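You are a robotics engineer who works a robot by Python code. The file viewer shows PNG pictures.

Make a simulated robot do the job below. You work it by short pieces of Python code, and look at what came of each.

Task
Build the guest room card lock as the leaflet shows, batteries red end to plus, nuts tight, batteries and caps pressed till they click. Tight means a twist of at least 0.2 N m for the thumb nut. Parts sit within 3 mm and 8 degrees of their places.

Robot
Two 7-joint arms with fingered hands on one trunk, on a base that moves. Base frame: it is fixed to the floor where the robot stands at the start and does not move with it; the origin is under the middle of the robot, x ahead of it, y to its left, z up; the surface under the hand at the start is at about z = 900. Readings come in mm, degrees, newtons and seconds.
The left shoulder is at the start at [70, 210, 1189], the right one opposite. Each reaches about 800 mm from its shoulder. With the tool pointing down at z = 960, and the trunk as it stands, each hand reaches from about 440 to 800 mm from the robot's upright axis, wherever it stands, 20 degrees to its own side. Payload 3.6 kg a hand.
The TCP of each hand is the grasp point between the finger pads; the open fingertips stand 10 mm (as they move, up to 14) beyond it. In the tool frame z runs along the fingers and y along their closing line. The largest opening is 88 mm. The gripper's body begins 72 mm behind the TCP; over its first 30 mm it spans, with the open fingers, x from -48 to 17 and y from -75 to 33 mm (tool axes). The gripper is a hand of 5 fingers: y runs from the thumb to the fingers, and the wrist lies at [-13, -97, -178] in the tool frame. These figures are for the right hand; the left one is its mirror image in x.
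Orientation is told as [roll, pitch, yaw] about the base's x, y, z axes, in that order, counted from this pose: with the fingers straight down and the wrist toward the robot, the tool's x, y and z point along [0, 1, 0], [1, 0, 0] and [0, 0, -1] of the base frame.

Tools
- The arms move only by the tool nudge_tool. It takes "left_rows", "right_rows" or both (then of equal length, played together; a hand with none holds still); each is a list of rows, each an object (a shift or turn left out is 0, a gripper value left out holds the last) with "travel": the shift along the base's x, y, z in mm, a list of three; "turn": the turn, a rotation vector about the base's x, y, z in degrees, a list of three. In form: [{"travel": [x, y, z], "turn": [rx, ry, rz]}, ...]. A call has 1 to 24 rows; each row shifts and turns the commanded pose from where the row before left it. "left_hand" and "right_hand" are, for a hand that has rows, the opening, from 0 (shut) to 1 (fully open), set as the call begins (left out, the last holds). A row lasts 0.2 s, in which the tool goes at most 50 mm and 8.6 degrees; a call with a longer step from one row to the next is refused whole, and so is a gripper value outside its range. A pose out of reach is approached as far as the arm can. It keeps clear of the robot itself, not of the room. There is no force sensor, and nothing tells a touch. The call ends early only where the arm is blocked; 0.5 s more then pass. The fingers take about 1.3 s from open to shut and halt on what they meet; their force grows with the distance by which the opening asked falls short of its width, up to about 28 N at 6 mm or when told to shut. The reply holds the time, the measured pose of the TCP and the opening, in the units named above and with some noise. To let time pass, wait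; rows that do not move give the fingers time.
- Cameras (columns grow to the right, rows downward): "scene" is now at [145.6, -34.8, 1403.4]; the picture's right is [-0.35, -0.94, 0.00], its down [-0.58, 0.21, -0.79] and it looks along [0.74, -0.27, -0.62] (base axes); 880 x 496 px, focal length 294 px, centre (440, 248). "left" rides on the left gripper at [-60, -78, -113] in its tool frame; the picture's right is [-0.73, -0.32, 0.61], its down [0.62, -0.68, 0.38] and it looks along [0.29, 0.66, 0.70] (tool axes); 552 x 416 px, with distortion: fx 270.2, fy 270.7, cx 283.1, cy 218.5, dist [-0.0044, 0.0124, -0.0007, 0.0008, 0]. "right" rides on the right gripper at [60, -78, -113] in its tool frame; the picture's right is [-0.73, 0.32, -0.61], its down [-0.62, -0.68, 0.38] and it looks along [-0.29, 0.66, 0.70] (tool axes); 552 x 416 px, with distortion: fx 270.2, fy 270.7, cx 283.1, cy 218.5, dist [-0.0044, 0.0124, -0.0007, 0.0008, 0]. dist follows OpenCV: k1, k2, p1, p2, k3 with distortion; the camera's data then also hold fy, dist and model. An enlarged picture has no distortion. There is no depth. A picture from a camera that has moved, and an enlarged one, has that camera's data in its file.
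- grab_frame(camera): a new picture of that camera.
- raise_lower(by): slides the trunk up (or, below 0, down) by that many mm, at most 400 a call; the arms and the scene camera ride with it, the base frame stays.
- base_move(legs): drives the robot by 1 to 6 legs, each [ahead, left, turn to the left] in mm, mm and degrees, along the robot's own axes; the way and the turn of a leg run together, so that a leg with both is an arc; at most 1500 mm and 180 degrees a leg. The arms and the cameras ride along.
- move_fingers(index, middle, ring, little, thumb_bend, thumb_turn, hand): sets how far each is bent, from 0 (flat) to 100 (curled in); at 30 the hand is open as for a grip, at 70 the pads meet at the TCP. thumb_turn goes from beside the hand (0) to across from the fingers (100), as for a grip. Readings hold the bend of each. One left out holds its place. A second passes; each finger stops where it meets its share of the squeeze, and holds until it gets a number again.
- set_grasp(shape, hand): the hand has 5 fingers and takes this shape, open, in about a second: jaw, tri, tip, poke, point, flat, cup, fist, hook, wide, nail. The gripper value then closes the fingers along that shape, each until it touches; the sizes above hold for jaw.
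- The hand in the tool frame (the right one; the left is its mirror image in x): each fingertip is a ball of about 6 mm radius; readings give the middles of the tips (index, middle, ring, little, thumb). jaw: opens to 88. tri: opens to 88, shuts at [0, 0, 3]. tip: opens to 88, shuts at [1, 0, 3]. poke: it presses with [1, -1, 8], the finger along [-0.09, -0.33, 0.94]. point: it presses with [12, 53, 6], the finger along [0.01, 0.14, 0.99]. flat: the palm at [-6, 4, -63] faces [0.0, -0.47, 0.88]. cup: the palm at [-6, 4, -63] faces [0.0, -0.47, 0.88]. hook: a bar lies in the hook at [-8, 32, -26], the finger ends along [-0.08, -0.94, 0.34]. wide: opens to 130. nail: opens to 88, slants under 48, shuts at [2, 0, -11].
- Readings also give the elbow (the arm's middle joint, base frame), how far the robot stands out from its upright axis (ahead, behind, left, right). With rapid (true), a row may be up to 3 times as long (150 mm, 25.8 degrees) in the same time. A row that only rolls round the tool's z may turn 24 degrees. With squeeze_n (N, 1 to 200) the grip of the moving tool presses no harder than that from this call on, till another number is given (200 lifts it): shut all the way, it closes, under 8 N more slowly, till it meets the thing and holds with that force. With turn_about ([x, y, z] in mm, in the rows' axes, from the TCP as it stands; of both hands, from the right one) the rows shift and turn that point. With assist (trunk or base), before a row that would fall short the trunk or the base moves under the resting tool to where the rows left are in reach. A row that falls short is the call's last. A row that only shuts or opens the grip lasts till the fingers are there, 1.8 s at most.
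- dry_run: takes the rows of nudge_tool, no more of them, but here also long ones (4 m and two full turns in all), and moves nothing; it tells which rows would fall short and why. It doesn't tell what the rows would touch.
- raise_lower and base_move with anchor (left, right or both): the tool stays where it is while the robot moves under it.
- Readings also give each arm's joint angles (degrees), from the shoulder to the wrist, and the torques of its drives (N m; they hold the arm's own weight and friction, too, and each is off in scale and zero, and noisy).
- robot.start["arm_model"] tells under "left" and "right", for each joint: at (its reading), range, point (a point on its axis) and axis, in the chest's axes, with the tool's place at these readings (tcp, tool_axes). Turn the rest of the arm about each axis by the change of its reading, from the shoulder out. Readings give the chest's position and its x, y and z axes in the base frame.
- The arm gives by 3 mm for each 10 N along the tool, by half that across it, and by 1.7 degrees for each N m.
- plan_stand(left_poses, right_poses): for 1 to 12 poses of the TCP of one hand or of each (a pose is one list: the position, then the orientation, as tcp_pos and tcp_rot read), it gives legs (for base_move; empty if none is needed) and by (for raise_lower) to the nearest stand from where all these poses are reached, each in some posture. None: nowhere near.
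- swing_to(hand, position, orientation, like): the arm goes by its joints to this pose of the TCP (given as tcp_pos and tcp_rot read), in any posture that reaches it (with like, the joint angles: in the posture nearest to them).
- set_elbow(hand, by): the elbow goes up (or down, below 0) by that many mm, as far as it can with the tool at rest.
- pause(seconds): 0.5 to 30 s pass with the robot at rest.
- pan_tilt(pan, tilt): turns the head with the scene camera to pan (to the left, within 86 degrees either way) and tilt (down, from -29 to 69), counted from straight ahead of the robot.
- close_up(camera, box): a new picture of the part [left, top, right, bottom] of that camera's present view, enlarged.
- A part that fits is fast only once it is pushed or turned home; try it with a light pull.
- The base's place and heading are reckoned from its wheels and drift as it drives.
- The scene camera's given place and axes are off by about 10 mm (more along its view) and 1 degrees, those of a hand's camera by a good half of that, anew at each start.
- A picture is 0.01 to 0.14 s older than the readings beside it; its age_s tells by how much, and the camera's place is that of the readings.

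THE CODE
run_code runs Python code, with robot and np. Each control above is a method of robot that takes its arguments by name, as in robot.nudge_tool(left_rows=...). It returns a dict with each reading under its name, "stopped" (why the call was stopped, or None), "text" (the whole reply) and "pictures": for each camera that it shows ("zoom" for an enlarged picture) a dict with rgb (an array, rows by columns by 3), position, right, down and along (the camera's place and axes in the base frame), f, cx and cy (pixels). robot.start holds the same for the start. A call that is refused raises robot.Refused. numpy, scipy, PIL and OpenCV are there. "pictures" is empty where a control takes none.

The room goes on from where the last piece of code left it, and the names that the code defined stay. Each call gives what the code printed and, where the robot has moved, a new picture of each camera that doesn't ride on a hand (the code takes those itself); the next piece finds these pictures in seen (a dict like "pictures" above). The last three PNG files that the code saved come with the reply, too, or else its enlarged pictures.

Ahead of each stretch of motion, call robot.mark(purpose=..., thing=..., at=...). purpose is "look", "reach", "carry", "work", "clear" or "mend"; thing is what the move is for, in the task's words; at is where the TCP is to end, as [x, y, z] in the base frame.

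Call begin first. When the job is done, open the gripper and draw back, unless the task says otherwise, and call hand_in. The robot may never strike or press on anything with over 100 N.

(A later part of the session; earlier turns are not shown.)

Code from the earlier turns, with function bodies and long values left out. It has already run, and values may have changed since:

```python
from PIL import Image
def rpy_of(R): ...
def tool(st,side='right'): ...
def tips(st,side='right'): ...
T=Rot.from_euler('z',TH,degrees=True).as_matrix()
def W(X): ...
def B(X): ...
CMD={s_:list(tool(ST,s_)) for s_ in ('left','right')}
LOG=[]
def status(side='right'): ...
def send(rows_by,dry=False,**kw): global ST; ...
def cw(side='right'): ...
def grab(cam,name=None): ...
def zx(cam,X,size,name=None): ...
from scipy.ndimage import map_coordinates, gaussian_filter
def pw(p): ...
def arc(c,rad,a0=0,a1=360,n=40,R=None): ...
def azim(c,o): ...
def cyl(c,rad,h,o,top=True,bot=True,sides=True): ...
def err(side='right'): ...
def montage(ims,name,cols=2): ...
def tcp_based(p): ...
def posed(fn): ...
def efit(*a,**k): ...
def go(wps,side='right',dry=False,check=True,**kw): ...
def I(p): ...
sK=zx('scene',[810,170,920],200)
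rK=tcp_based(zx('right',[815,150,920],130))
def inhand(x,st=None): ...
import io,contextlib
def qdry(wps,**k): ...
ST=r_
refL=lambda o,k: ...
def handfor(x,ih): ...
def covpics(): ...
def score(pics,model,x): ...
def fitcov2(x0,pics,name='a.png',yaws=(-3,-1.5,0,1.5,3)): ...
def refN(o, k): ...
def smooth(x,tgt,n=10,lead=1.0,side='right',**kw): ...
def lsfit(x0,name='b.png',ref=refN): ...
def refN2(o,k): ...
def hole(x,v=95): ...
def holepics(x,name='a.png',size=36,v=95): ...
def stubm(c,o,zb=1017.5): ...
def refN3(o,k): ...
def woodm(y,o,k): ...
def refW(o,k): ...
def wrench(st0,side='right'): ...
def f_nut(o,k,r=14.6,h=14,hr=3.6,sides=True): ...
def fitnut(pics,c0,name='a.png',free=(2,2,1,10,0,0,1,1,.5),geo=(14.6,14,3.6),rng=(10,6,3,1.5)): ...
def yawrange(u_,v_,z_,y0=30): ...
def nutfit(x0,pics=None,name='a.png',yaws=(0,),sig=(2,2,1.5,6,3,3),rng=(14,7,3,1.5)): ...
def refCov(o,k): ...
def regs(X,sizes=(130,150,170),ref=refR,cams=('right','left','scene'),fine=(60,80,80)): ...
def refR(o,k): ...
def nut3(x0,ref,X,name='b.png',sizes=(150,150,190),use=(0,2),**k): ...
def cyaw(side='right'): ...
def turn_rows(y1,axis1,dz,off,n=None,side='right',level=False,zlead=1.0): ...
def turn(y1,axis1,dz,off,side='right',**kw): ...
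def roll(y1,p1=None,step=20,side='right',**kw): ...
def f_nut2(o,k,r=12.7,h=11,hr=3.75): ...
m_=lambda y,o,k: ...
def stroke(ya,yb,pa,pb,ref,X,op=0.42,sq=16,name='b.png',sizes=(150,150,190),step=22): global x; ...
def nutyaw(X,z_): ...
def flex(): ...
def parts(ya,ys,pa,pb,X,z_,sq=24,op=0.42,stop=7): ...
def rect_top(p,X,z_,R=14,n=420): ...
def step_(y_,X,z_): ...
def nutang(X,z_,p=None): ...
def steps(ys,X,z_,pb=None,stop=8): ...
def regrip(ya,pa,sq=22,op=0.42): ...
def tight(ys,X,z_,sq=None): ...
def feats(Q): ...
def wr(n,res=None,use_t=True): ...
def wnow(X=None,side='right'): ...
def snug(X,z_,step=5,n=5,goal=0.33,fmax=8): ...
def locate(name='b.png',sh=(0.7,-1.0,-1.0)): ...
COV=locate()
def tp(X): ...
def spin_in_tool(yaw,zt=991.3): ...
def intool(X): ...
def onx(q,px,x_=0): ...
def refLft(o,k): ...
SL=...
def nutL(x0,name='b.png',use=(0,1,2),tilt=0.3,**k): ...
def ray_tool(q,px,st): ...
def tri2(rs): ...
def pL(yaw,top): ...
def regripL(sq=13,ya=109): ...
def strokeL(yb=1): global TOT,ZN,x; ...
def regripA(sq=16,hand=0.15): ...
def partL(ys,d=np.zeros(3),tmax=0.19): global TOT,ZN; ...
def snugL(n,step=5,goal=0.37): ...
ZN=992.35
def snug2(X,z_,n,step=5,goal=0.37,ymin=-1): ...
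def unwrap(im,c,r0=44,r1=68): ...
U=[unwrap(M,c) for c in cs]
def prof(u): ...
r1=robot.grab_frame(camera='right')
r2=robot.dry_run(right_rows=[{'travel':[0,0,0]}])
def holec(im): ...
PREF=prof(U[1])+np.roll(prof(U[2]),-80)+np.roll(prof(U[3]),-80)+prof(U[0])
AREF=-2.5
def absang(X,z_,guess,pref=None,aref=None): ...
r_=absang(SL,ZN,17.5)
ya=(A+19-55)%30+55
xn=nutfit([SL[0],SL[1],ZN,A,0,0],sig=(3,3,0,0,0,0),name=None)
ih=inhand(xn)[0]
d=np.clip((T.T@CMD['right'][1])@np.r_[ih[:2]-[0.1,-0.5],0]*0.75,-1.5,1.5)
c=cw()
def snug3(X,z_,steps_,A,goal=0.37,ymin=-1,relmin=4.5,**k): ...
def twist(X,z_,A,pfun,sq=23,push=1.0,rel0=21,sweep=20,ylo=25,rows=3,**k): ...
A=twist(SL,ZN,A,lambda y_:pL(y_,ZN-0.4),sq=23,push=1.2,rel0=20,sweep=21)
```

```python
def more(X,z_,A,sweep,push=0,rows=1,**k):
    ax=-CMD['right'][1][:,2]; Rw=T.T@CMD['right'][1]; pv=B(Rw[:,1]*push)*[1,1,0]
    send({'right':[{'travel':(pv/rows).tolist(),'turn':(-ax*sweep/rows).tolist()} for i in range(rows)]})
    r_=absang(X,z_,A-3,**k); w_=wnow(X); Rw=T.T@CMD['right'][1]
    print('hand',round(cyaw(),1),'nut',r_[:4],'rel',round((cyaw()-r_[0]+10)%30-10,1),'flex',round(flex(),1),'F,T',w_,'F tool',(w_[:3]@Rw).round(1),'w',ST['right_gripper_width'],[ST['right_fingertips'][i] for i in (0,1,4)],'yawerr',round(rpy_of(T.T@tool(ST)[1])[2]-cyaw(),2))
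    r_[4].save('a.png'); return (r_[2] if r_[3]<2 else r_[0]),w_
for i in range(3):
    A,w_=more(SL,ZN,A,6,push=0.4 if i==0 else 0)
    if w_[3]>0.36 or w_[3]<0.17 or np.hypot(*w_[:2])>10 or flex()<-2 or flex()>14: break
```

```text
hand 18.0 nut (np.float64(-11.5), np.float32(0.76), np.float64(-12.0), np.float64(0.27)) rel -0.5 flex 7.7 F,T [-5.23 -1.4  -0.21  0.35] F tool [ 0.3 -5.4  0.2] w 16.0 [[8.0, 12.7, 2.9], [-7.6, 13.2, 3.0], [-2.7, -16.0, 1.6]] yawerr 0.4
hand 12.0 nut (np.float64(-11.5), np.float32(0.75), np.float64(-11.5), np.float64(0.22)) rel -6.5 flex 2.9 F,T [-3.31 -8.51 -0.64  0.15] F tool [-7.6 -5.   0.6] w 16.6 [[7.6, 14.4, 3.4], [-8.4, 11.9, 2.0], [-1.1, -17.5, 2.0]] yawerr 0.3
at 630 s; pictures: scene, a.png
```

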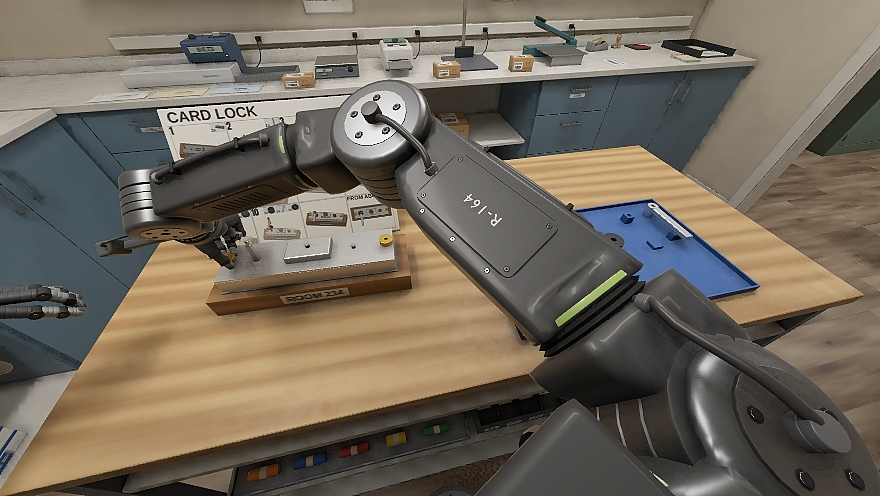

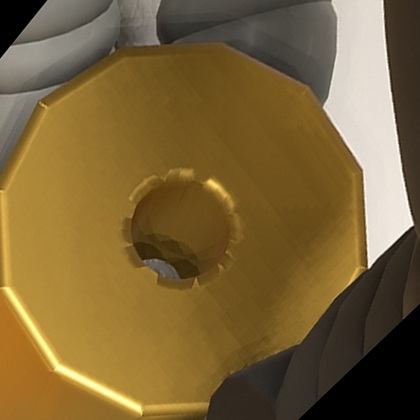

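```python
robot.mark(purpose="clear",thing="the second thumb nut",at=B([874,764,1040]).tolist())
go([tuple(cw())],hand=0.40,quiet=True); r_=absang(SL,ZN,A); print('released',r_[:4]); AL=r_[2]
c=cw(); NR=hole(COV,-142)[:2]+[-0.8,-0.9]
go([(c[0],c[1]+1,1010),(c[0]-4,c[1]-4,1042)],vmax=16,quiet=True)
COV2=locate(sh=(1.0,-0.6,-1.0)); print(COV2-COV)
robot.mark(purpose="work",thing="the thumb nut",at=B([NR[0],NR[1],989]).tolist())
go([(862,640,1044,20),(NR[0],NR[1]+14,1022,31),(NR[0]-0.3,NR[1]-1.4,1008,32.7),(NR[0]-0.3,NR[1]-1.4,989.0,32.7)],vmax=30)
xn=nutfit([NR[0],NR[1],992.35,12.7,0,0],sig=(3,3,0,0,0,0),name='a.png'); ih=inhand(xn)[0]; print(ih,wnow())
a,s,p_=nutang(NR,992.35); im=rect_top(p_,NR,992.35); im.save('c.png'); m=np.asarray(im).astype(np.float32); PR=prof(unwrap(m,holec(m))); AR=a; print(a,s)
```

```text
released (np.float64(-10.8), np.float32(0.72), np.float64(-11.0), np.float64(0.24))
fit [868.34 626.07 978.1   -3.08   0.     0.  ] sd [0.07 0.05 0.   0.05 0.   0.  ] res 0.26 n 365 
[0.41 0.39 0.   0.03 0.   0.  ]
right t 636.6 W [859.02 486.45 988.3 ] rpy [ 0.4  0.3 32.7] err [-0.09  4.86 -0.7 ] [0.17 0.47 0.  ] w 36.3 q [113.2, 60.6, -122.3, 118.5, 61.7, -51.4, 61.2] stopped None
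fit [859.95 483.64 992.35  12.7    0.     0.  ] sd [0.03 0.02 0.   0.   0.   0.  ] res 0.23 n 73 
[-2.84 -0.76 -4.07] [ 0.7   0.72 -1.71  0.13]
14.5 1.07
at 637 s; pictures: scene, b.png, a.png, c.png
```

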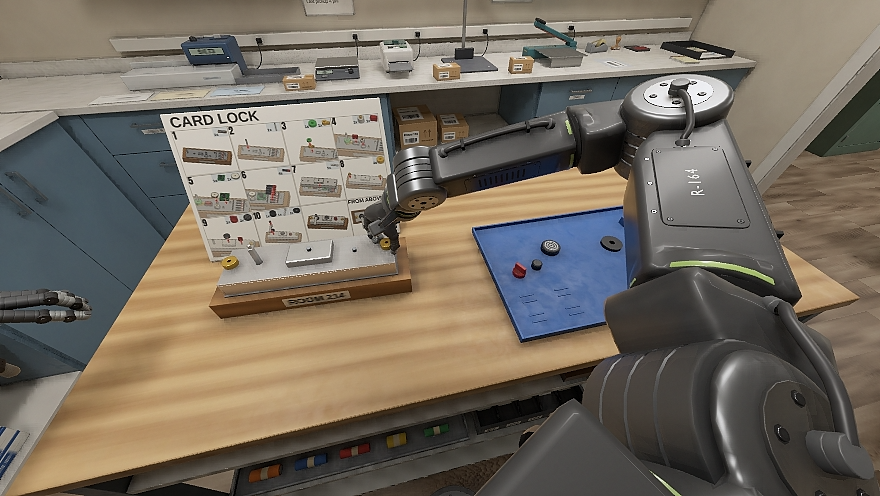

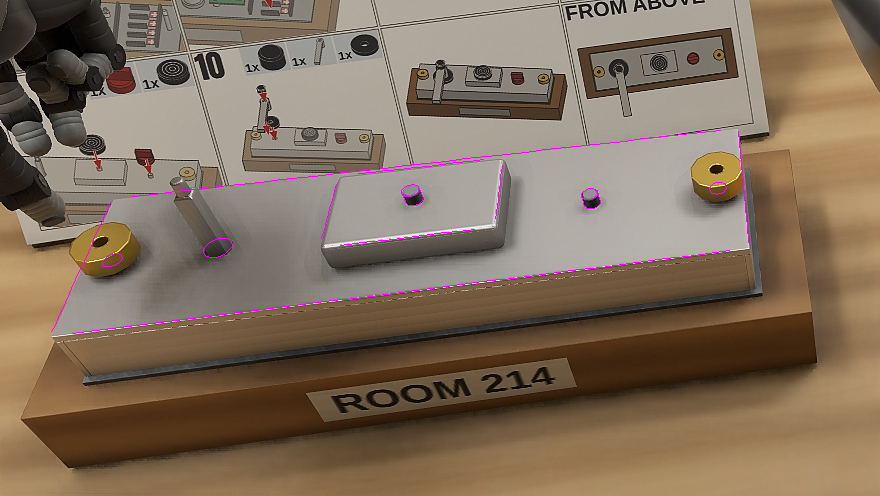

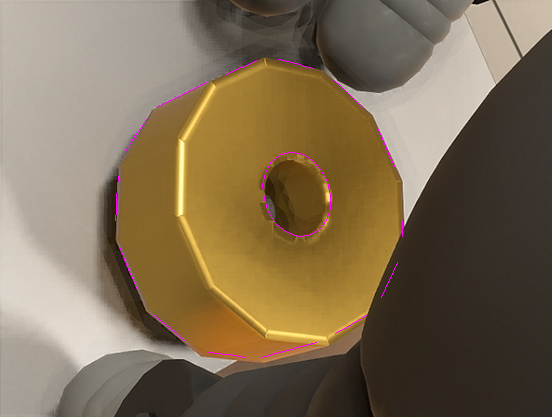

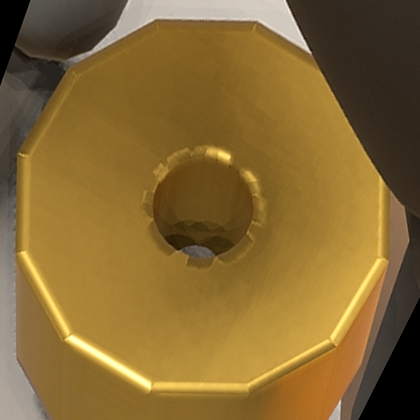

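```python
KR=dict(pref=PR,aref=AR); NRr=xn[:2].copy()
Rw=T.T@CMD['right'][1]; d=Rw@np.r_[ih[:2]-[-0.3,-0.5],0]*0.9; c=cw()
go([(c[0]+d[0],c[1]+d[1],c[2]-0.3,34.5)],n=2,quiet=True); print('open',wnow(),err())
xn=nutfit([NR[0],NR[1],992.35,14,0,0],sig=(3,3,0,0,0,0),name=None); print(inhand(xn)[0])
go([tuple(cw())],hand=0.15,sq=23,quiet=True); print('shut',wnow(xn),'flex',round(flex(),1),ST['right_gripper_width'],'yawerr',round(rpy_of(T.T@tool(ST)[1])[2]-cyaw(),2))
A,w_=more(xn[:2],992.35,AR,18,push=1.3,rows=3,**KR)
```

```text
open [ 0.02 -0.02 -0.21 -0.04] [-0.49  5.86  0.6 ]
fit [859.44 483.71 992.35  14.     0.     0.  ] sd [0.03 0.02 0.   0.   0.   0.  ] res 0.31 n 81 
[-1.26 -1.16 -3.05]
shut [-3.28 -4.06  1.71 -0.06] flex 1.7 18.0 yawerr 0.1
hand 16.5 nut (np.float64(13.5), np.float32(0.76), np.float64(13.0), np.float64(0.65)) rel 3.0 flex 10.0 F,T [-7.11 -1.82  0.99  0.22] F tool [ 0.3 -7.3 -1. ] w 17.7 [[8.1, 12.3, 1.8], [-6.8, 16.1, 2.4], [-3.3, -16.8, 2.0]] yawerr 0.4
at 640 s; pictures: scene, a.png
```

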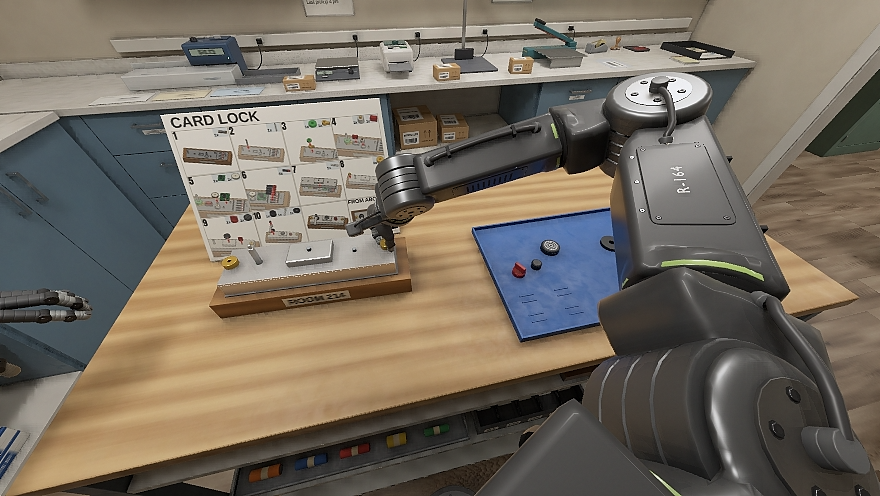

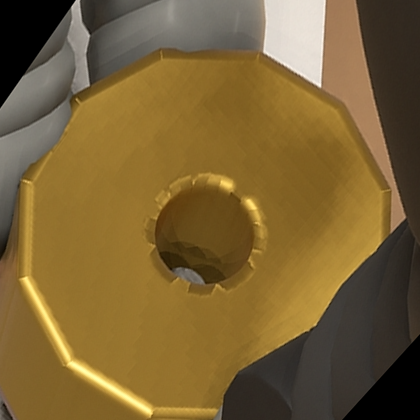

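```python
for i in range(3):
    A,w_=more(xn[:2],992.35,A,4,**KR)
    if w_[3]>0.33 or w_[3]<0.15 or np.hypot(*w_[:2])>10 or flex()<3 or flex()>15: break
```

```text
hand 12.5 nut (np.float64(12.8), np.float32(0.6), np.float64(13.0), np.float64(0.49)) rel -0.3 flex 8.8 F,T [-6.65 -2.07  2.47  0.36] F tool [-0.6 -6.9 -2.5] w 17.7 [[8.1, 12.3, 1.8], [-7.9, 15.0, 2.1], [-3.3, -16.8, 2.0]] yawerr 0.6
at 641 s; pictures: scene, a.png
```

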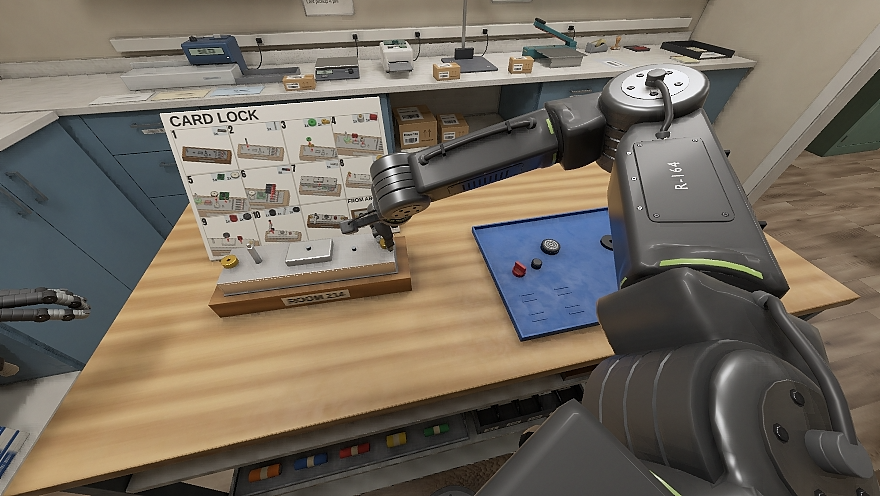

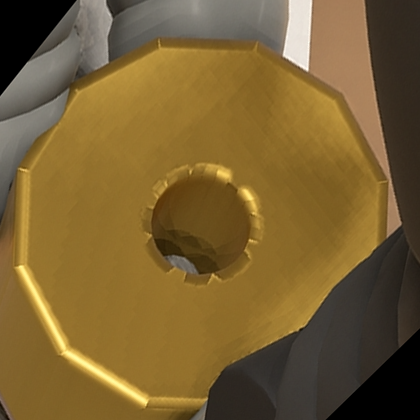

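```python
robot.mark(purpose="clear",thing="the thumb nut",at=B([858,478,1015]).tolist())
c=cw(); go([(c[0]-1.0,c[1]-0.4,c[2],15)],hand=0.45,sq=12,n=1,hold=3,quiet=True); print(wnow(),ST['right_fingertips'])
r_=absang(xn[:2],992.35,13,**KR); print(r_[:4])
go([(c[0]-1,c[1]-1,1003),(856,470,1016,18)],vmax=14)
def f_cap(o,k,r,h,rt,hb,rings=()):
    """round cap: outer radius r, height h, flat top radius rt, bevel height hb"""
    return cyl([0,0,-hb],r,h-hb,o,top=False)+[arc([0,0,0],rt)]+[arc([0,0,-hb],r,azim(np.zeros(3),o)-85,azim(np.zeros(3),o)+85,20)]+[arc([0,0,0],q_) for q_ in rings]
mcapf=lambda y,o,k:posed(lambda o,k:f_cap(o,k,*y[3:7]))(list(y[:3])+[0,0,0],o,k)
sK2=dict(pw(sK)); sK3=zx('scene',[810,170,920],200); rK3=tcp_based(zx('right',[810,170,920],200))
y1=efit([sK],mcapf,[842,123,920.5,21,14.2,19,2],[2,2,1,1,0,1,1],rng=(8,4,2,1.5),name='a.png')
y2=efit([sK],mcapf,[800.3,177.3,920.3,11.5,14,9.5,2],[2,2,1,1,0,1,1],rng=(8,4,2,1.5),name='b.png')
montage([I(rK),I(zx('scene',[791,222,922],70)),I(zx('scene',[842,123,915],80))],'c.png',3)
```

```text
[-0.46 -0.25  0.46 -0.05] [[7.6, 24.5, 3.3], [-8.3, 25.8, 4.3], [-20.5, -5.9, -48.5], [-31.6, -6.0, -54.2], [-3.4, -32.3, 2.2]]
(np.float64(24.2), np.float32(0.62), np.float64(25.0), np.float64(0.16))
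right t 644.0 W [ 856.    476.21 1015.5 ] rpy [ 0.3  0.2 18.2] err [ 0.    6.21 -0.5 ] [0.22 0.28 0.2 ] w 39.0 q [116.5, 60.0, -119.9, 121.7, 61.2, -64.2, 75.8] stopped None
fit [842.28 123.49 920.36  20.85  14.2   18.74   1.72] sd [0.81 0.7  0.93 0.07 0.   0.08 0.15] res 0.24 n 91 
fit [801.45 177.36 920.5   10.96  14.     8.82   1.7 ] sd [0.8  0.65 1.03 0.05 0.   0.07 0.13] res 0.22 n 102
at 644 s; pictures: scene, a.png, b.png, c.png
```

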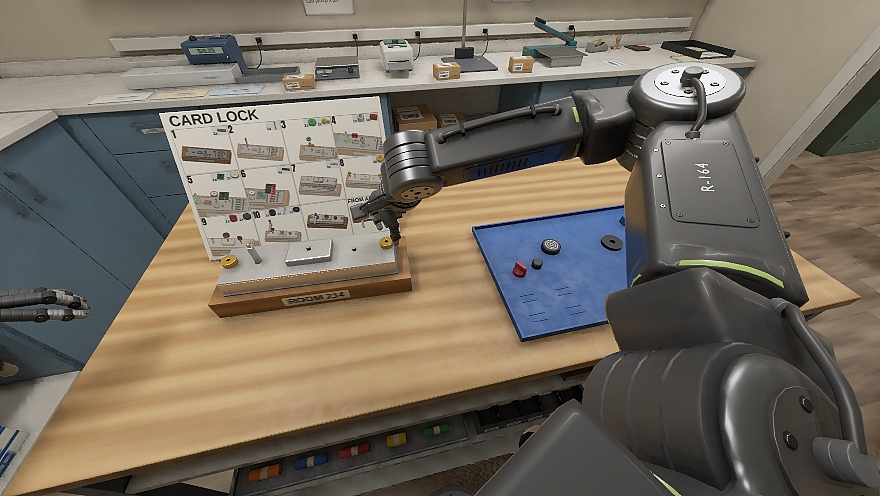

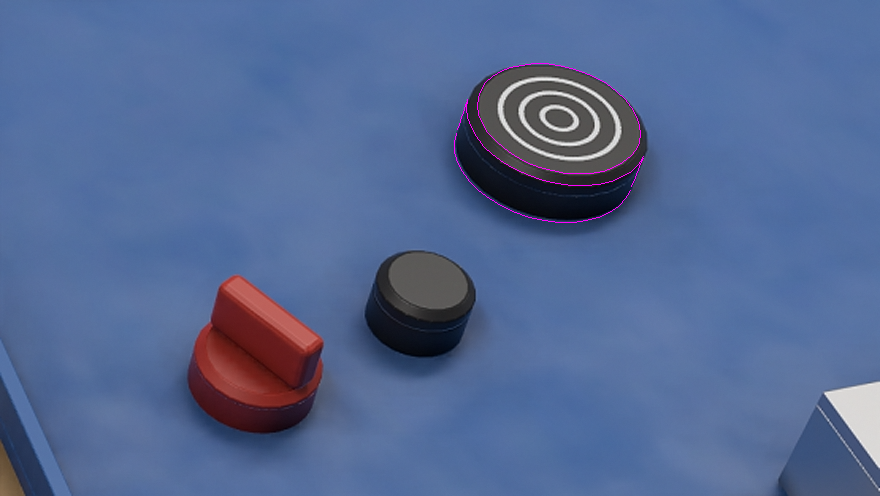

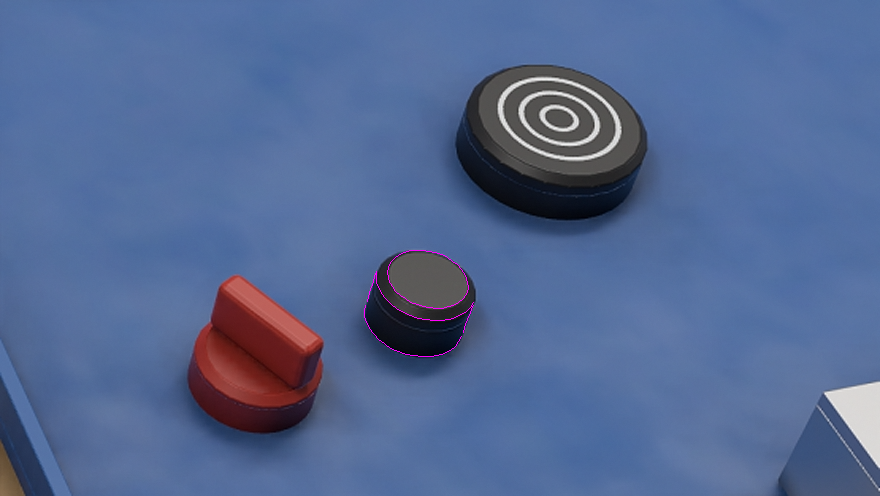

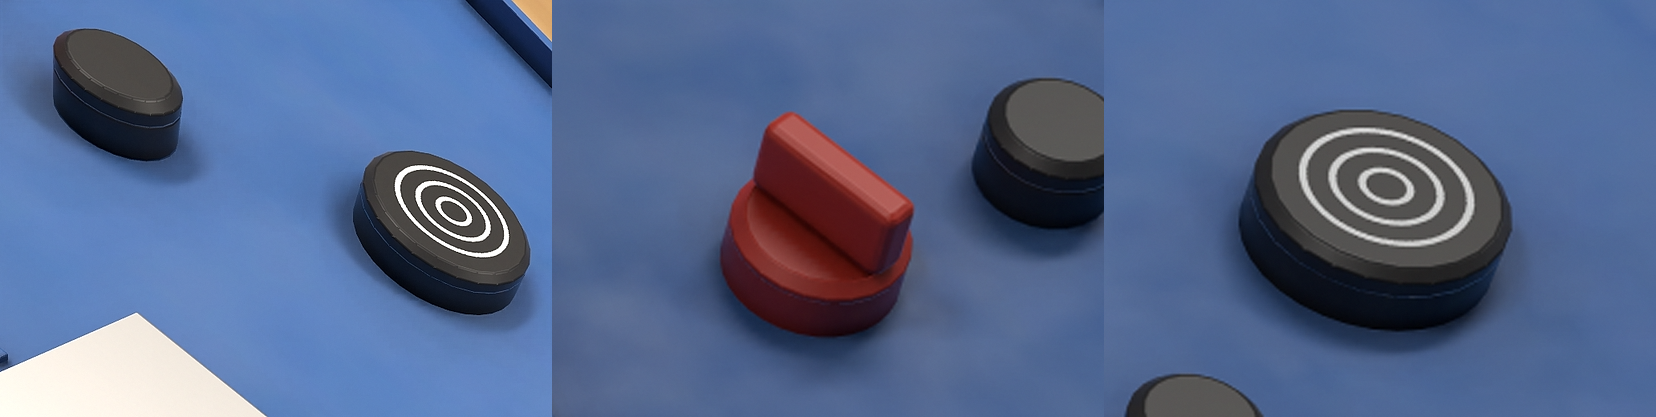

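```python
xn2=nutfit([NR[0],NR[1],992.35,25,0,0],sig=(3,3,0,0,0,0),name=None)
r2=absang(xn2[:2],992.35,18,**KR); print(r2[:4])
montage([Image.fromarray(m.astype(np.uint8)),r_[4],r2[4]],'a.png',3)
for s_,p_,R_,q_ in LOG[-4:]: print(q_['clock'],q_['right_gripper_width'],q_['right_bend'],q_['right_fingertips'])
print(locate(sh=(0.7,-1,-1))-COV)
```

```text
fit [859.63 483.65 992.35  25.     0.     0.  ] sd [0.03 0.02 0.   0.   0.   0.  ] res 0.31 n 81 
(np.float64(25.8), np.float32(0.76), np.float64(25.0), np.float64(0.05))
640.3 17.7 [66.0, 62.0, 100.0, 100.0, 60.0, 100.0] [[8.1, 12.3, 1.8], [-6.8, 16.1, 2.4], [-20.9, -3.8, -54.5], [-31.4, -4.8, -59.2], [-3.3, -16.8, 2.0]]
641.1 17.7 [65.0, 62.0, 100.0, 100.0, 60.0, 100.0] [[8.1, 12.3, 1.8], [-7.9, 15.0, 2.1], [-20.9, -3.8, -54.5], [-31.4, -4.8, -59.2], [-3.3, -16.8, 2.0]]
642.6 47.2 [52.0, 52.0, 97.0, 98.0, 44.0, 100.0] [[7.6, 24.5, 3.3], [-8.3, 25.8, 4.3], [-20.5, -5.9, -48.5], [-31.6, -6.0, -54.2], [-3.4, -32.3, 2.2]]
644.0 39.0 [52.0, 52.0, 95.0, 96.0, 53.0, 100.0] [[7.6, 24.5, 3.3], [-8.3, 25.8, 4.3], [-21.2, -6.4, -46.6], [-30.4, -6.9, -52.5], [0.4, -27.7, 3.2]]
fit [867.99 625.73 978.1   -3.07   0.     0.  ] sd [0.07 0.05 0.   0.05 0.   0.  ] res 0.26 n 363 
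[0.06 0.05 0.   0.04 0.   0.  ]
at 644 s; pictures: a.png, b.png
```

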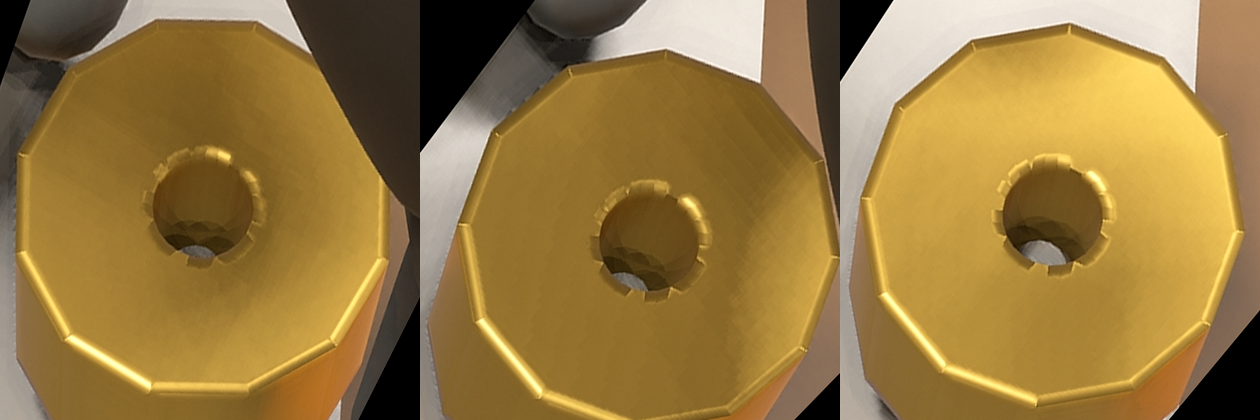

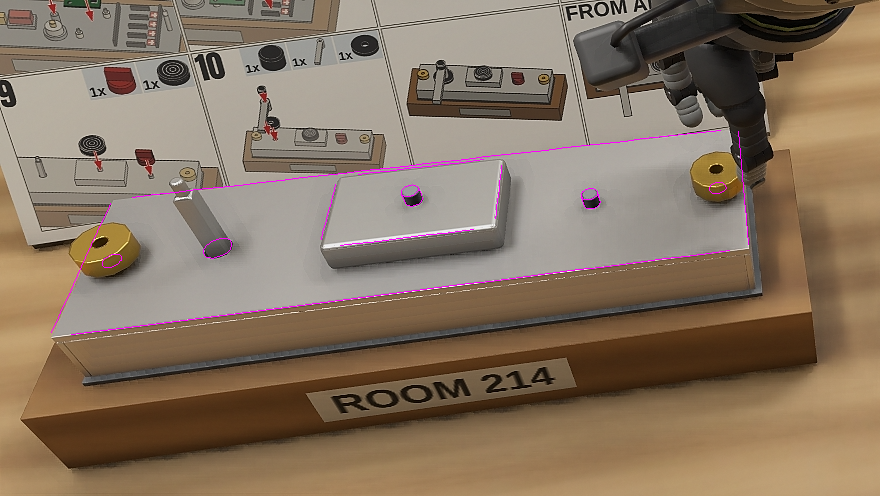

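```python
robot.mark(purpose="mend",thing="the thumb nut",at=B([NR[0],NR[1],989]).tolist())
e_=err(); tgt=xn2[:2]-[0.0,5.6]+[0.3,0.6]
go([(tgt[0],tgt[1],1004,43),(tgt[0],tgt[1],988.7,45)],vmax=8,wmax=7,hand=0.40,sq=23)
xn=nutfit([NR[0],NR[1],992.35,25,0,0],sig=(3,3,0,0,0,0),name=None); ih=inhand(xn)[0]; print(ih,wnow())
Rw=T.T@CMD['right'][1]; d=np.clip(Rw@np.r_[ih[:2]-[-0.3,-0.5],0]*0.8,-1.6,1.6); c=cw()
go([(c[0]+d[0],c[1]+d[1],c[2])],hand=0.15,sq=23,quiet=True); print('shut',wnow(xn),'flex',round(flex(),1),ST['right_gripper_width'],'yawerr',round(rpy_of(T.T@tool(ST)[1])[2]-cyaw(),2))
A,w_=more(xn[:2],992.35,25,20,push=1.2,rows=3,**KR)
for i in range(4):
    if w_[3]>0.33 or w_[3]<0.1 or np.hypot(*w_[:2])>10 or flex()<1 or flex()>15 or A<12: break
    A,w_=more(xn[:2],992.35,A,4.5,**KR)
```

```text
right t 645.8 W [859.25 485.06 987.3 ] rpy [ 0.3  0.6 45.1] err [-0.68  6.4  -1.4 ] [-0.21  0.64  0.1 ] w 34.3 q [112.9, 62.7, -122.0, 115.9, 70.7, -44.6, 41.2] stopped None
fit [859.56 483.7  992.35  25.     0.     0.  ] sd [0.02 0.02 0.   0.   0.   0.  ] res 0.44 n 89 
[-1.15 -0.79 -5.05] [ 1.18  0.62 -0.7  -0.07]
shut [-0.3   0.01 -1.41 -0.03] flex 1.0 16.7 yawerr 0.1
hand 25.0 nut (np.float64(24.0), np.float32(0.7), np.float64(24.0), np.float64(0.47)) rel 1.0 flex 9.1 F,T [-6.11 -0.48 -1.6   0.22] F tool [ 2.1 -5.7  1.6] w 15.2 [[7.4, 11.5, 3.8], [-8.5, 15.0, 2.9], [-4.1, -16.9, 2.7]] yawerr 0.3
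hand 20.5 nut (np.float64(48.8), np.float32(0.18), np.float64(54.0), np.float64(3.3)) rel 1.7 flex -22.3 F,T [ 4.1  13.52 -4.38 -0.01] F tool [11.2  8.6  4.4] w 13.6 [[6.8, 6.5, 2.4], [-7.6, 12.7, 3.8], [10.3, -0.8, -1.4]] yawerr 0.0
at 650 s; pictures: scene, a.png
```

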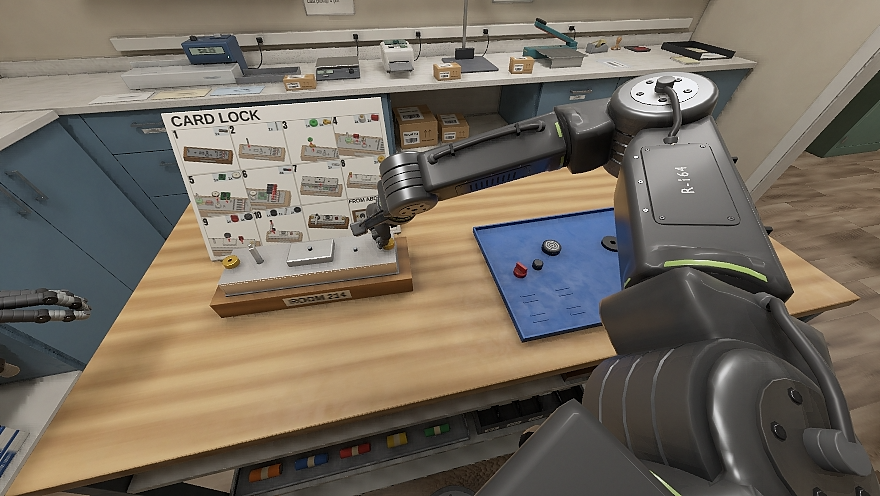

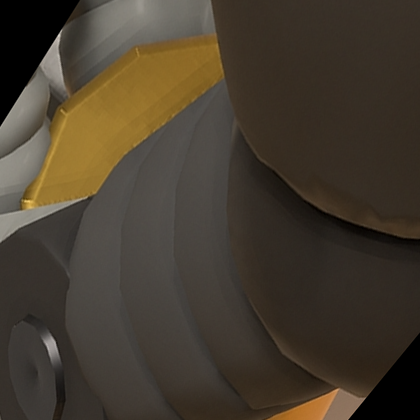

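```python
c=cw(); print(err(),W(tips(ST))[[0,1,4]])
go([(c[0]+2.5,c[1]+5,c[2]+1),(c[0]+3,c[1]+5.5,c[2]+20)],vmax=6); print(ST['right_fingertips'])
go([tuple(cw())],hand=0.40,quiet=True)
COVn=locate(sh=(0.7,-1,-1)); print(COVn-COV)
xn=nutfit([NR[0],NR[1],992.35,23,0,0],sig=(3,3,0,0,0,0),name=None,rng=(30,14,7,3)); r2=absang(xn[:2],992.35,20,**KR); print(r2[:4]); r2[4].save('a.png')
```

```text
[-1.19 10.17 -0.4 ] [[863.61 497.68 985.94]
 [874.46 486.38 984.46]
 [855.55 498.39 989.75]]
right t 651.5 W [ 863.01  490.5  1008.7 ] rpy [ 0.2  0.1 20.3] err [-1.09  6.15  0.  ] [ 0.15  0.16 -0.2 ] w 13.5 q [113.7, 57.5, -119.0, 118.7, 60.4, -61.7, 74.7] stopped None
[[6.9, 11.7, 2.6], [-6.7, 11.9, 3.1], [-20.8, -5.9, -47.2], [-30.5, -7.0, -53.5], [0.0, -12.8, 3.0]]
fit [868.02 625.67 978.1   -3.03   0.     0.  ] sd [0.07 0.05 0.   0.05 0.   0.  ] res 0.25 n 367 
[ 0.1  -0.01  0.    0.08  0.    0.  ]
fit [859.14 483.09 992.35  23.     0.     0.  ] sd [0.03 0.02 0.   0.   0.   0.  ] res 0.3 n 68 
(np.float64(30.5), np.float32(0.31), np.float64(23.5), np.float64(1.53))
at 653 s; pictures: scene, b.png, a.png
```

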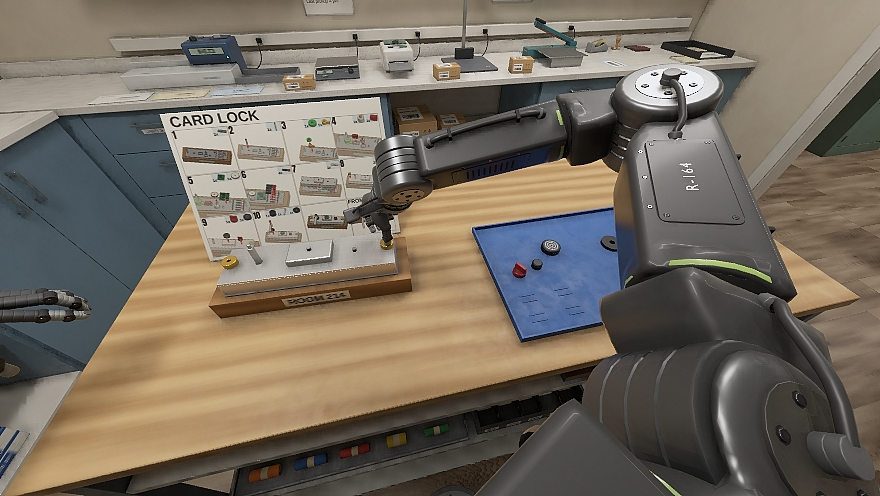

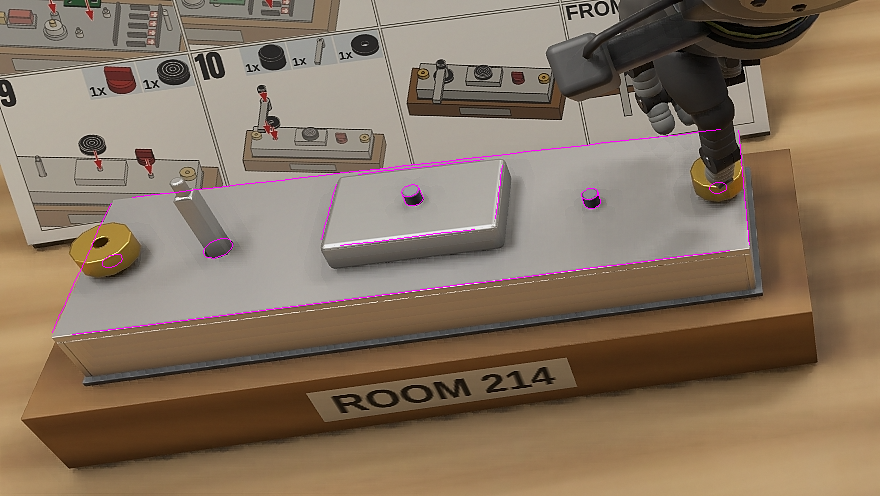

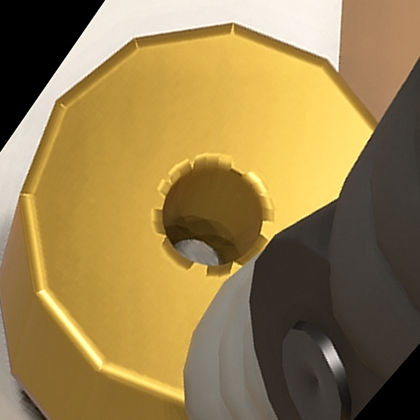

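```python
import inspect
print(KR)
print(cw(), err())
```

```text
{'pref': array([-0.24, -0.2 , -0.16, ..., -0.35, -0.33, -0.29], shape=(1440,), dtype=float32), 'aref': np.float64(14.5)}
[ 864.09  484.36 1008.7 ] [-1.06  6.05  0.4 ]
at 653 s; pictures: none, as the robot has not moved
```

```python
XR=np.array([859.4,483.4])
r_=absang(XR,992.35,23.5,**KR); print(r_[:4]); r_[4].save('a.png')
g=grab('right','b.png'); s_=zx('scene',[868,625,960],440,'c.png')
status()
```

```text
(np.float64(26.5), np.float32(0.34), np.float64(23.5), np.float64(1.38))
right t 652.5 W [ 863.04  490.41 1009.1 ] rpy [ 0.3  0.1 20.4] err [-1.06  6.05  0.4 ] [ 0.25  0.2  -0.1 ] w 34.4 q [113.7, 57.5, -119.0, 118.8, 60.4, -61.8, 74.6] stopped None
at 653 s; pictures: a.png, b.png, c.png
```

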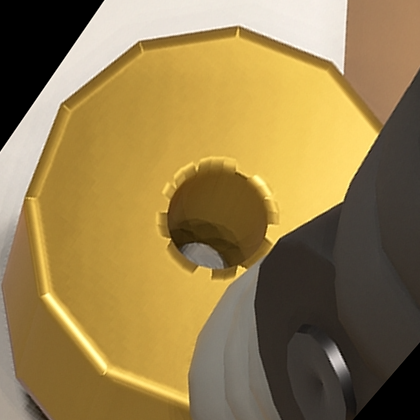

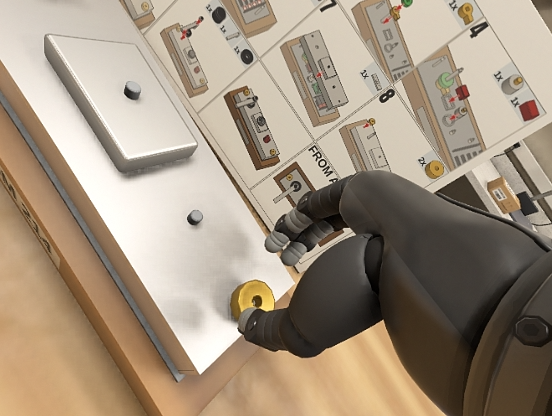

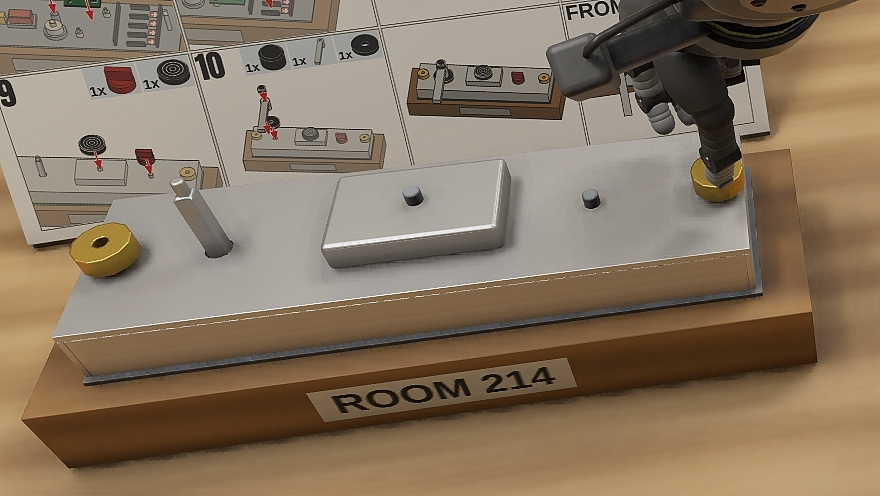

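```python
xn=nutfit([859.4,483.4,992.35,23.5,0,0],sig=(3,3,0,0,0,0),name='a.png'); print(xn); print(inhand(xn)[0])
print(ST['right_fingertips'])
```

```text
fit [859.16 483.1  992.35  23.5    0.     0.  ] sd [0.03 0.02 0.   0.   0.   0.  ] res 0.29 n 70 
[859.16 483.1  992.35  23.5    0.     0.  ]
[-5.59 -6.16 16.73]
[[7.0, 23.2, 3.4], [-7.1, 22.7, 4.1], [-20.8, -5.9, -47.2], [-31.0, -7.1, -51.9], [-0.3, -23.9, 3.0]]
at 653 s; pictures: a.png
```

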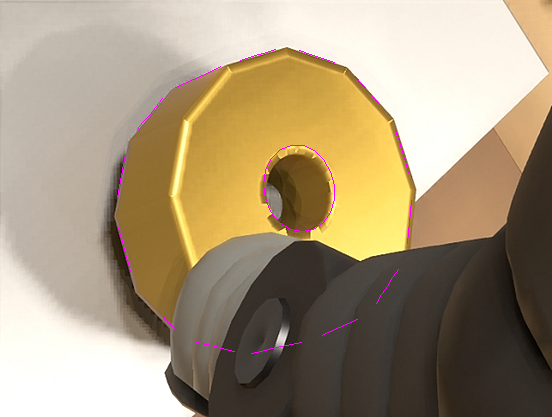

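```python
XR=np.array([859.16,483.1]); e=err()
tg=np.array([859.5,483.5,989.6])-e
robot.mark(purpose='reach',thing='right thumb nut',at=B(tg).tolist())
go([(tg[0],tg[1],1004,35),(tg[0],tg[1],tg[2],43.5)],vmax=8,wmax=7)
with contextlib.redirect_stdout(io.StringIO()): xn=nutfit([XR[0],XR[1],992.35,23.5,0,0],sig=(3,3,0,0,0,0),name='a.png')
print(xn, inhand(xn)[0], wnow(XR), absang(XR,992.35,23.5,**KR)[:4])
```

```text
right t 654.3 W [859.87 484.73 987.8 ] rpy [ 0.4  0.4 43.5] err [-0.69  7.28 -1.4 ] [0.02 0.57 0.  ] w 34.4 q [113.6, 62.6, -122.2, 116.2, 69.7, -45.4, 43.6] stopped None
[859.79 483.26 992.35  23.5    0.     0.  ] [-0.98 -1.1  -4.55] [ 0.17 -0.59  0.2  -0.03] (np.float64(24.5), np.float32(0.81), np.float64(24.0), np.float64(0.15))
at 654 s; pictures: scene, a.png
```

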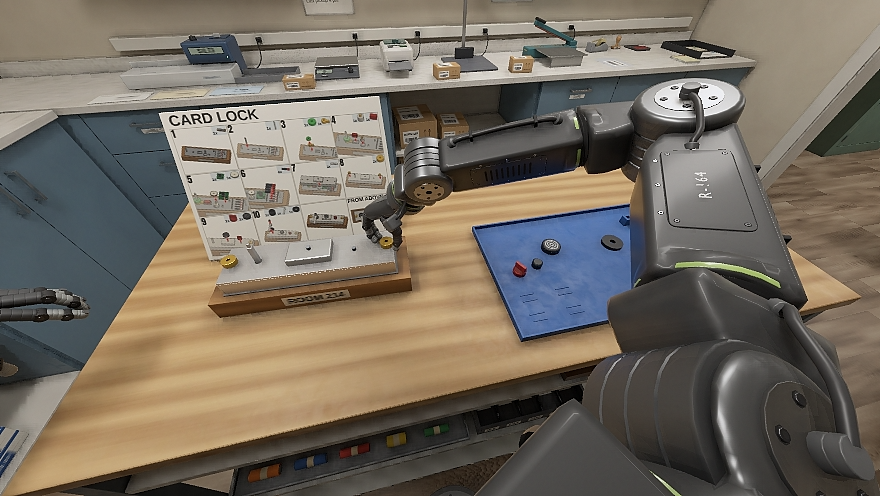

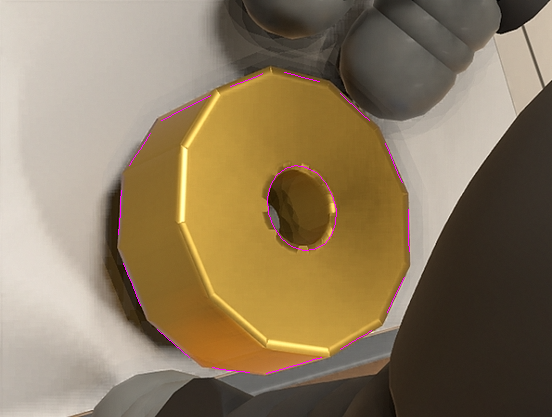

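```python
XR=np.array([859.79,483.26]); ih=inhand(xn)[0]; Rw=T.T@CMD['right'][1]; d=np.clip(Rw@np.r_[ih[:2]-[0.1,-0.5],0]*0.8,-1.5,1.5); c=cw()
robot.mark(purpose='work',thing='right thumb nut',at=B(c+d).tolist())
go([(c[0]+d[0],c[1]+d[1],c[2]+0.8)],hand=0.15,sq=23)
r_=absang(XR,992.35,24,**KR); print(r_[:4],wnow(XR),'flex',round(flex(),1),ST['right_gripper_width'],[ST['right_fingertips'][i] for i in (0,1,4)])
with contextlib.redirect_stdout(io.StringIO()): xn=nutfit([XR[0],XR[1],992.35,r_[2],0,0],sig=(3,3,0,0,0,0),name='a.png')
print(xn,inhand(xn)[0])
```

```text
right t 655.1 W [861.04 484.67 988.8 ] rpy [ 0.4  0.3 43.5] err [ 0.24  8.17 -1.2 ] [0.08 0.49 0.  ] w 21.7 q [113.7, 62.9, -122.2, 116.3, 69.8, -45.5, 43.3] stopped None
(np.float64(24.5), np.float32(0.82), np.float64(23.5), np.float64(0.16)) [ 2.1   1.77 -0.47  0.  ] flex 2.5 21.7 [[7.4, 16.0, 3.2], [-6.7, 16.2, 4.1], [-0.2, -19.1, 2.3]]
[861.13 484.43 992.35  23.5    0.     0.  ] [-0.21 -0.12 -3.55]
at 655 s; pictures: scene, a.png
```

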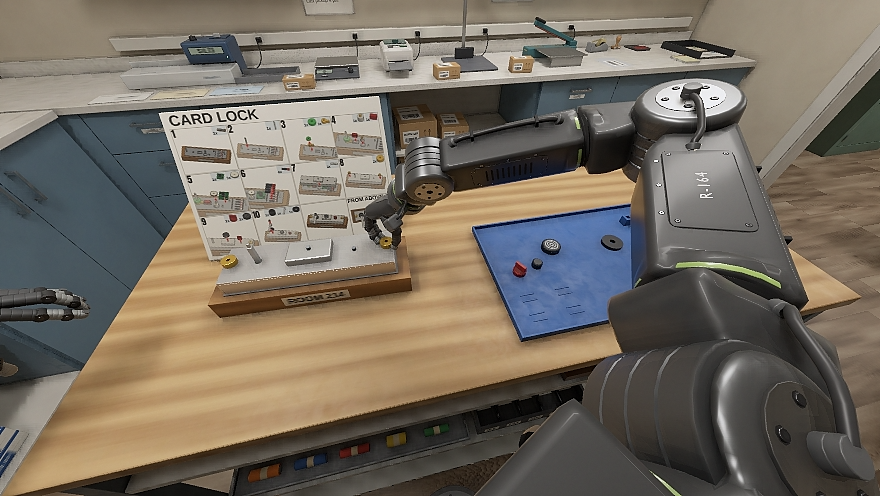

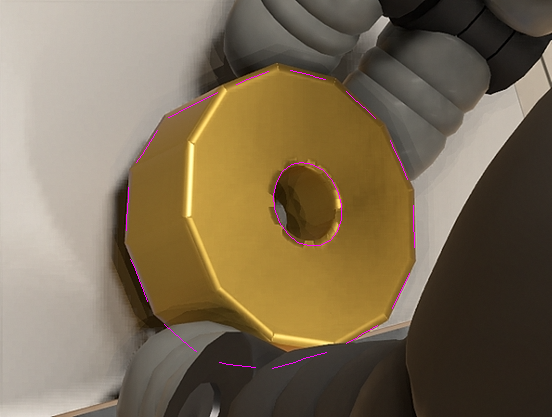

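```python
XR=np.array(xn[:2]); A,w_=more(XR,992.35,23.5,18,push=1.3,rows=3,**KR)
```

```text
hand 25.5 nut (np.float64(23.5), np.float32(0.77), np.float64(23.0), np.float64(0.4)) rel 2.0 flex 8.9 F,T [-8.64 -0.28 -3.83  0.19] F tool [ 3.5 -7.9  3.8] w 17.6 [[7.9, 13.7, 2.7], [-7.8, 13.9, 2.1], [-3.4, -15.8, 2.4]] yawerr 0.5
at 656 s; pictures: scene, a.png
```

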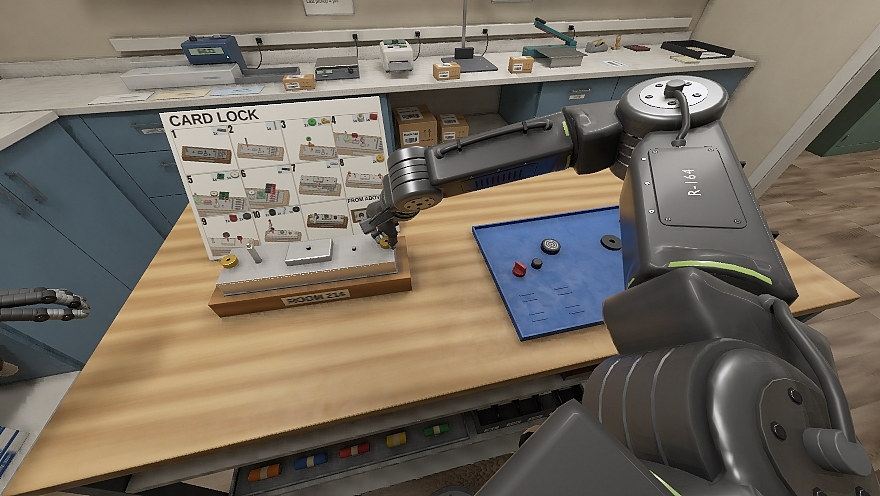

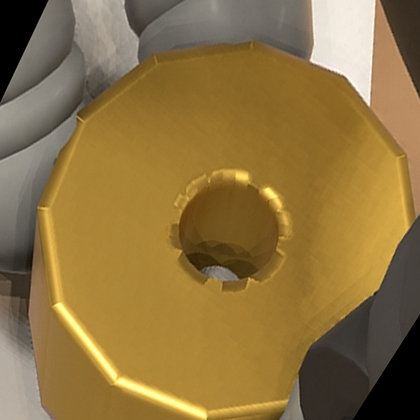

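```python
A,w_=more(XR,992.35,23,4,push=0,rows=1,**KR)
```

```text
hand 21.5 nut (np.float64(19.8), np.float32(0.71), np.float64(20.5), np.float64(0.36)) rel 1.7 flex 8.9 F,T [-6.55 -0.64 -2.51  0.27] F tool [ 1.8 -6.3  2.5] w 17.6 [[8.1, 14.1, 1.9], [-7.0, 15.2, 1.7], [-2.9, -16.0, 1.9]] yawerr 0.4
at 657 s; pictures: scene, a.png
```

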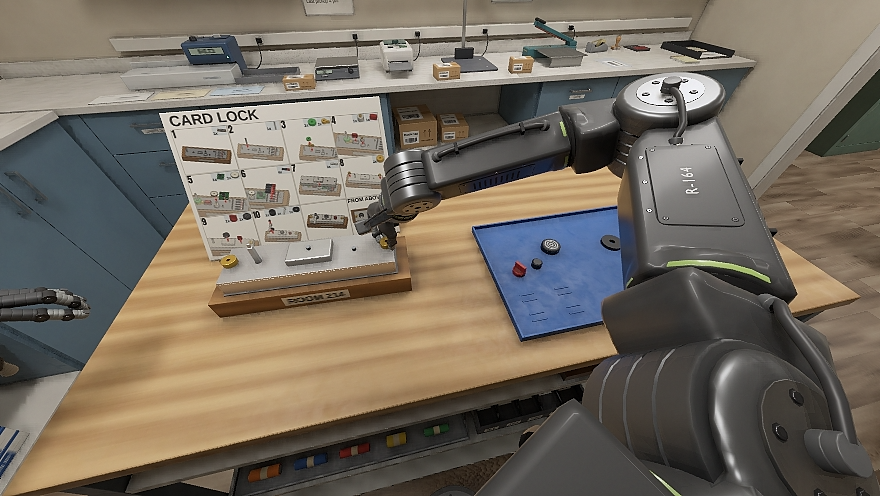

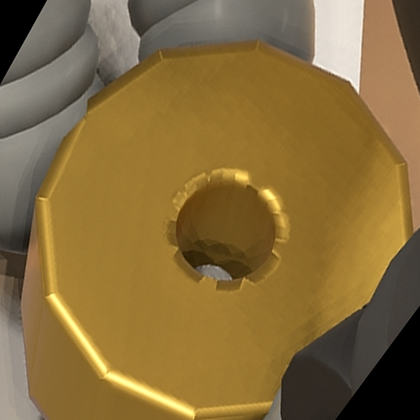

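```python
A,w_=more(XR,992.35,20.5,4,push=0,rows=1,**KR)
```

```text
hand 17.5 nut (np.float64(16.2), np.float32(0.7), np.float64(16.5), np.float64(0.38)) rel 1.3 flex 8.9 F,T [-6.54 -1.95 -2.76  0.27] F tool [ 0.1 -6.8  2.8] w 18.1 [[8.1, 14.1, 1.9], [-7.0, 15.2, 1.7], [-2.9, -16.0, 1.9]] yawerr 0.6
at 658 s; pictures: scene, a.png
```

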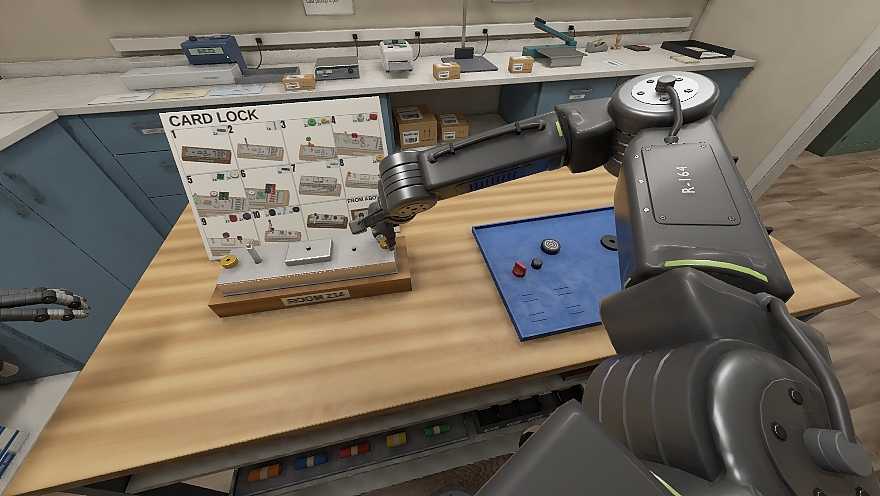

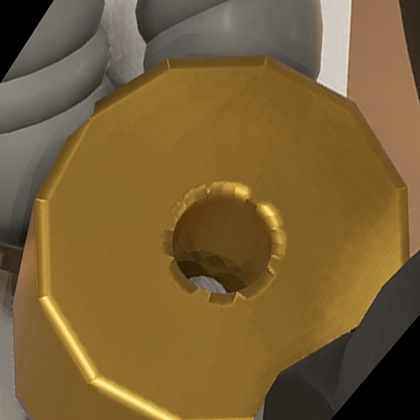

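```python
A,w_=more(XR,992.35,16.5,4,push=0,rows=1,**KR)
```

```text
hand 13.5 nut (np.float64(14.0), np.float32(0.7), np.float64(13.5), np.float64(0.5)) rel -0.5 flex -2.2 F,T [-5.04 -7.85 -2.06  0.27] F tool [-6.5 -6.7  2.1] w 17.6 [[7.0, 14.4, 2.3], [-8.0, 12.0, 2.1], [1.1, -16.2, 1.9]] yawerr 0.2
at 659 s; pictures: scene, a.png
```

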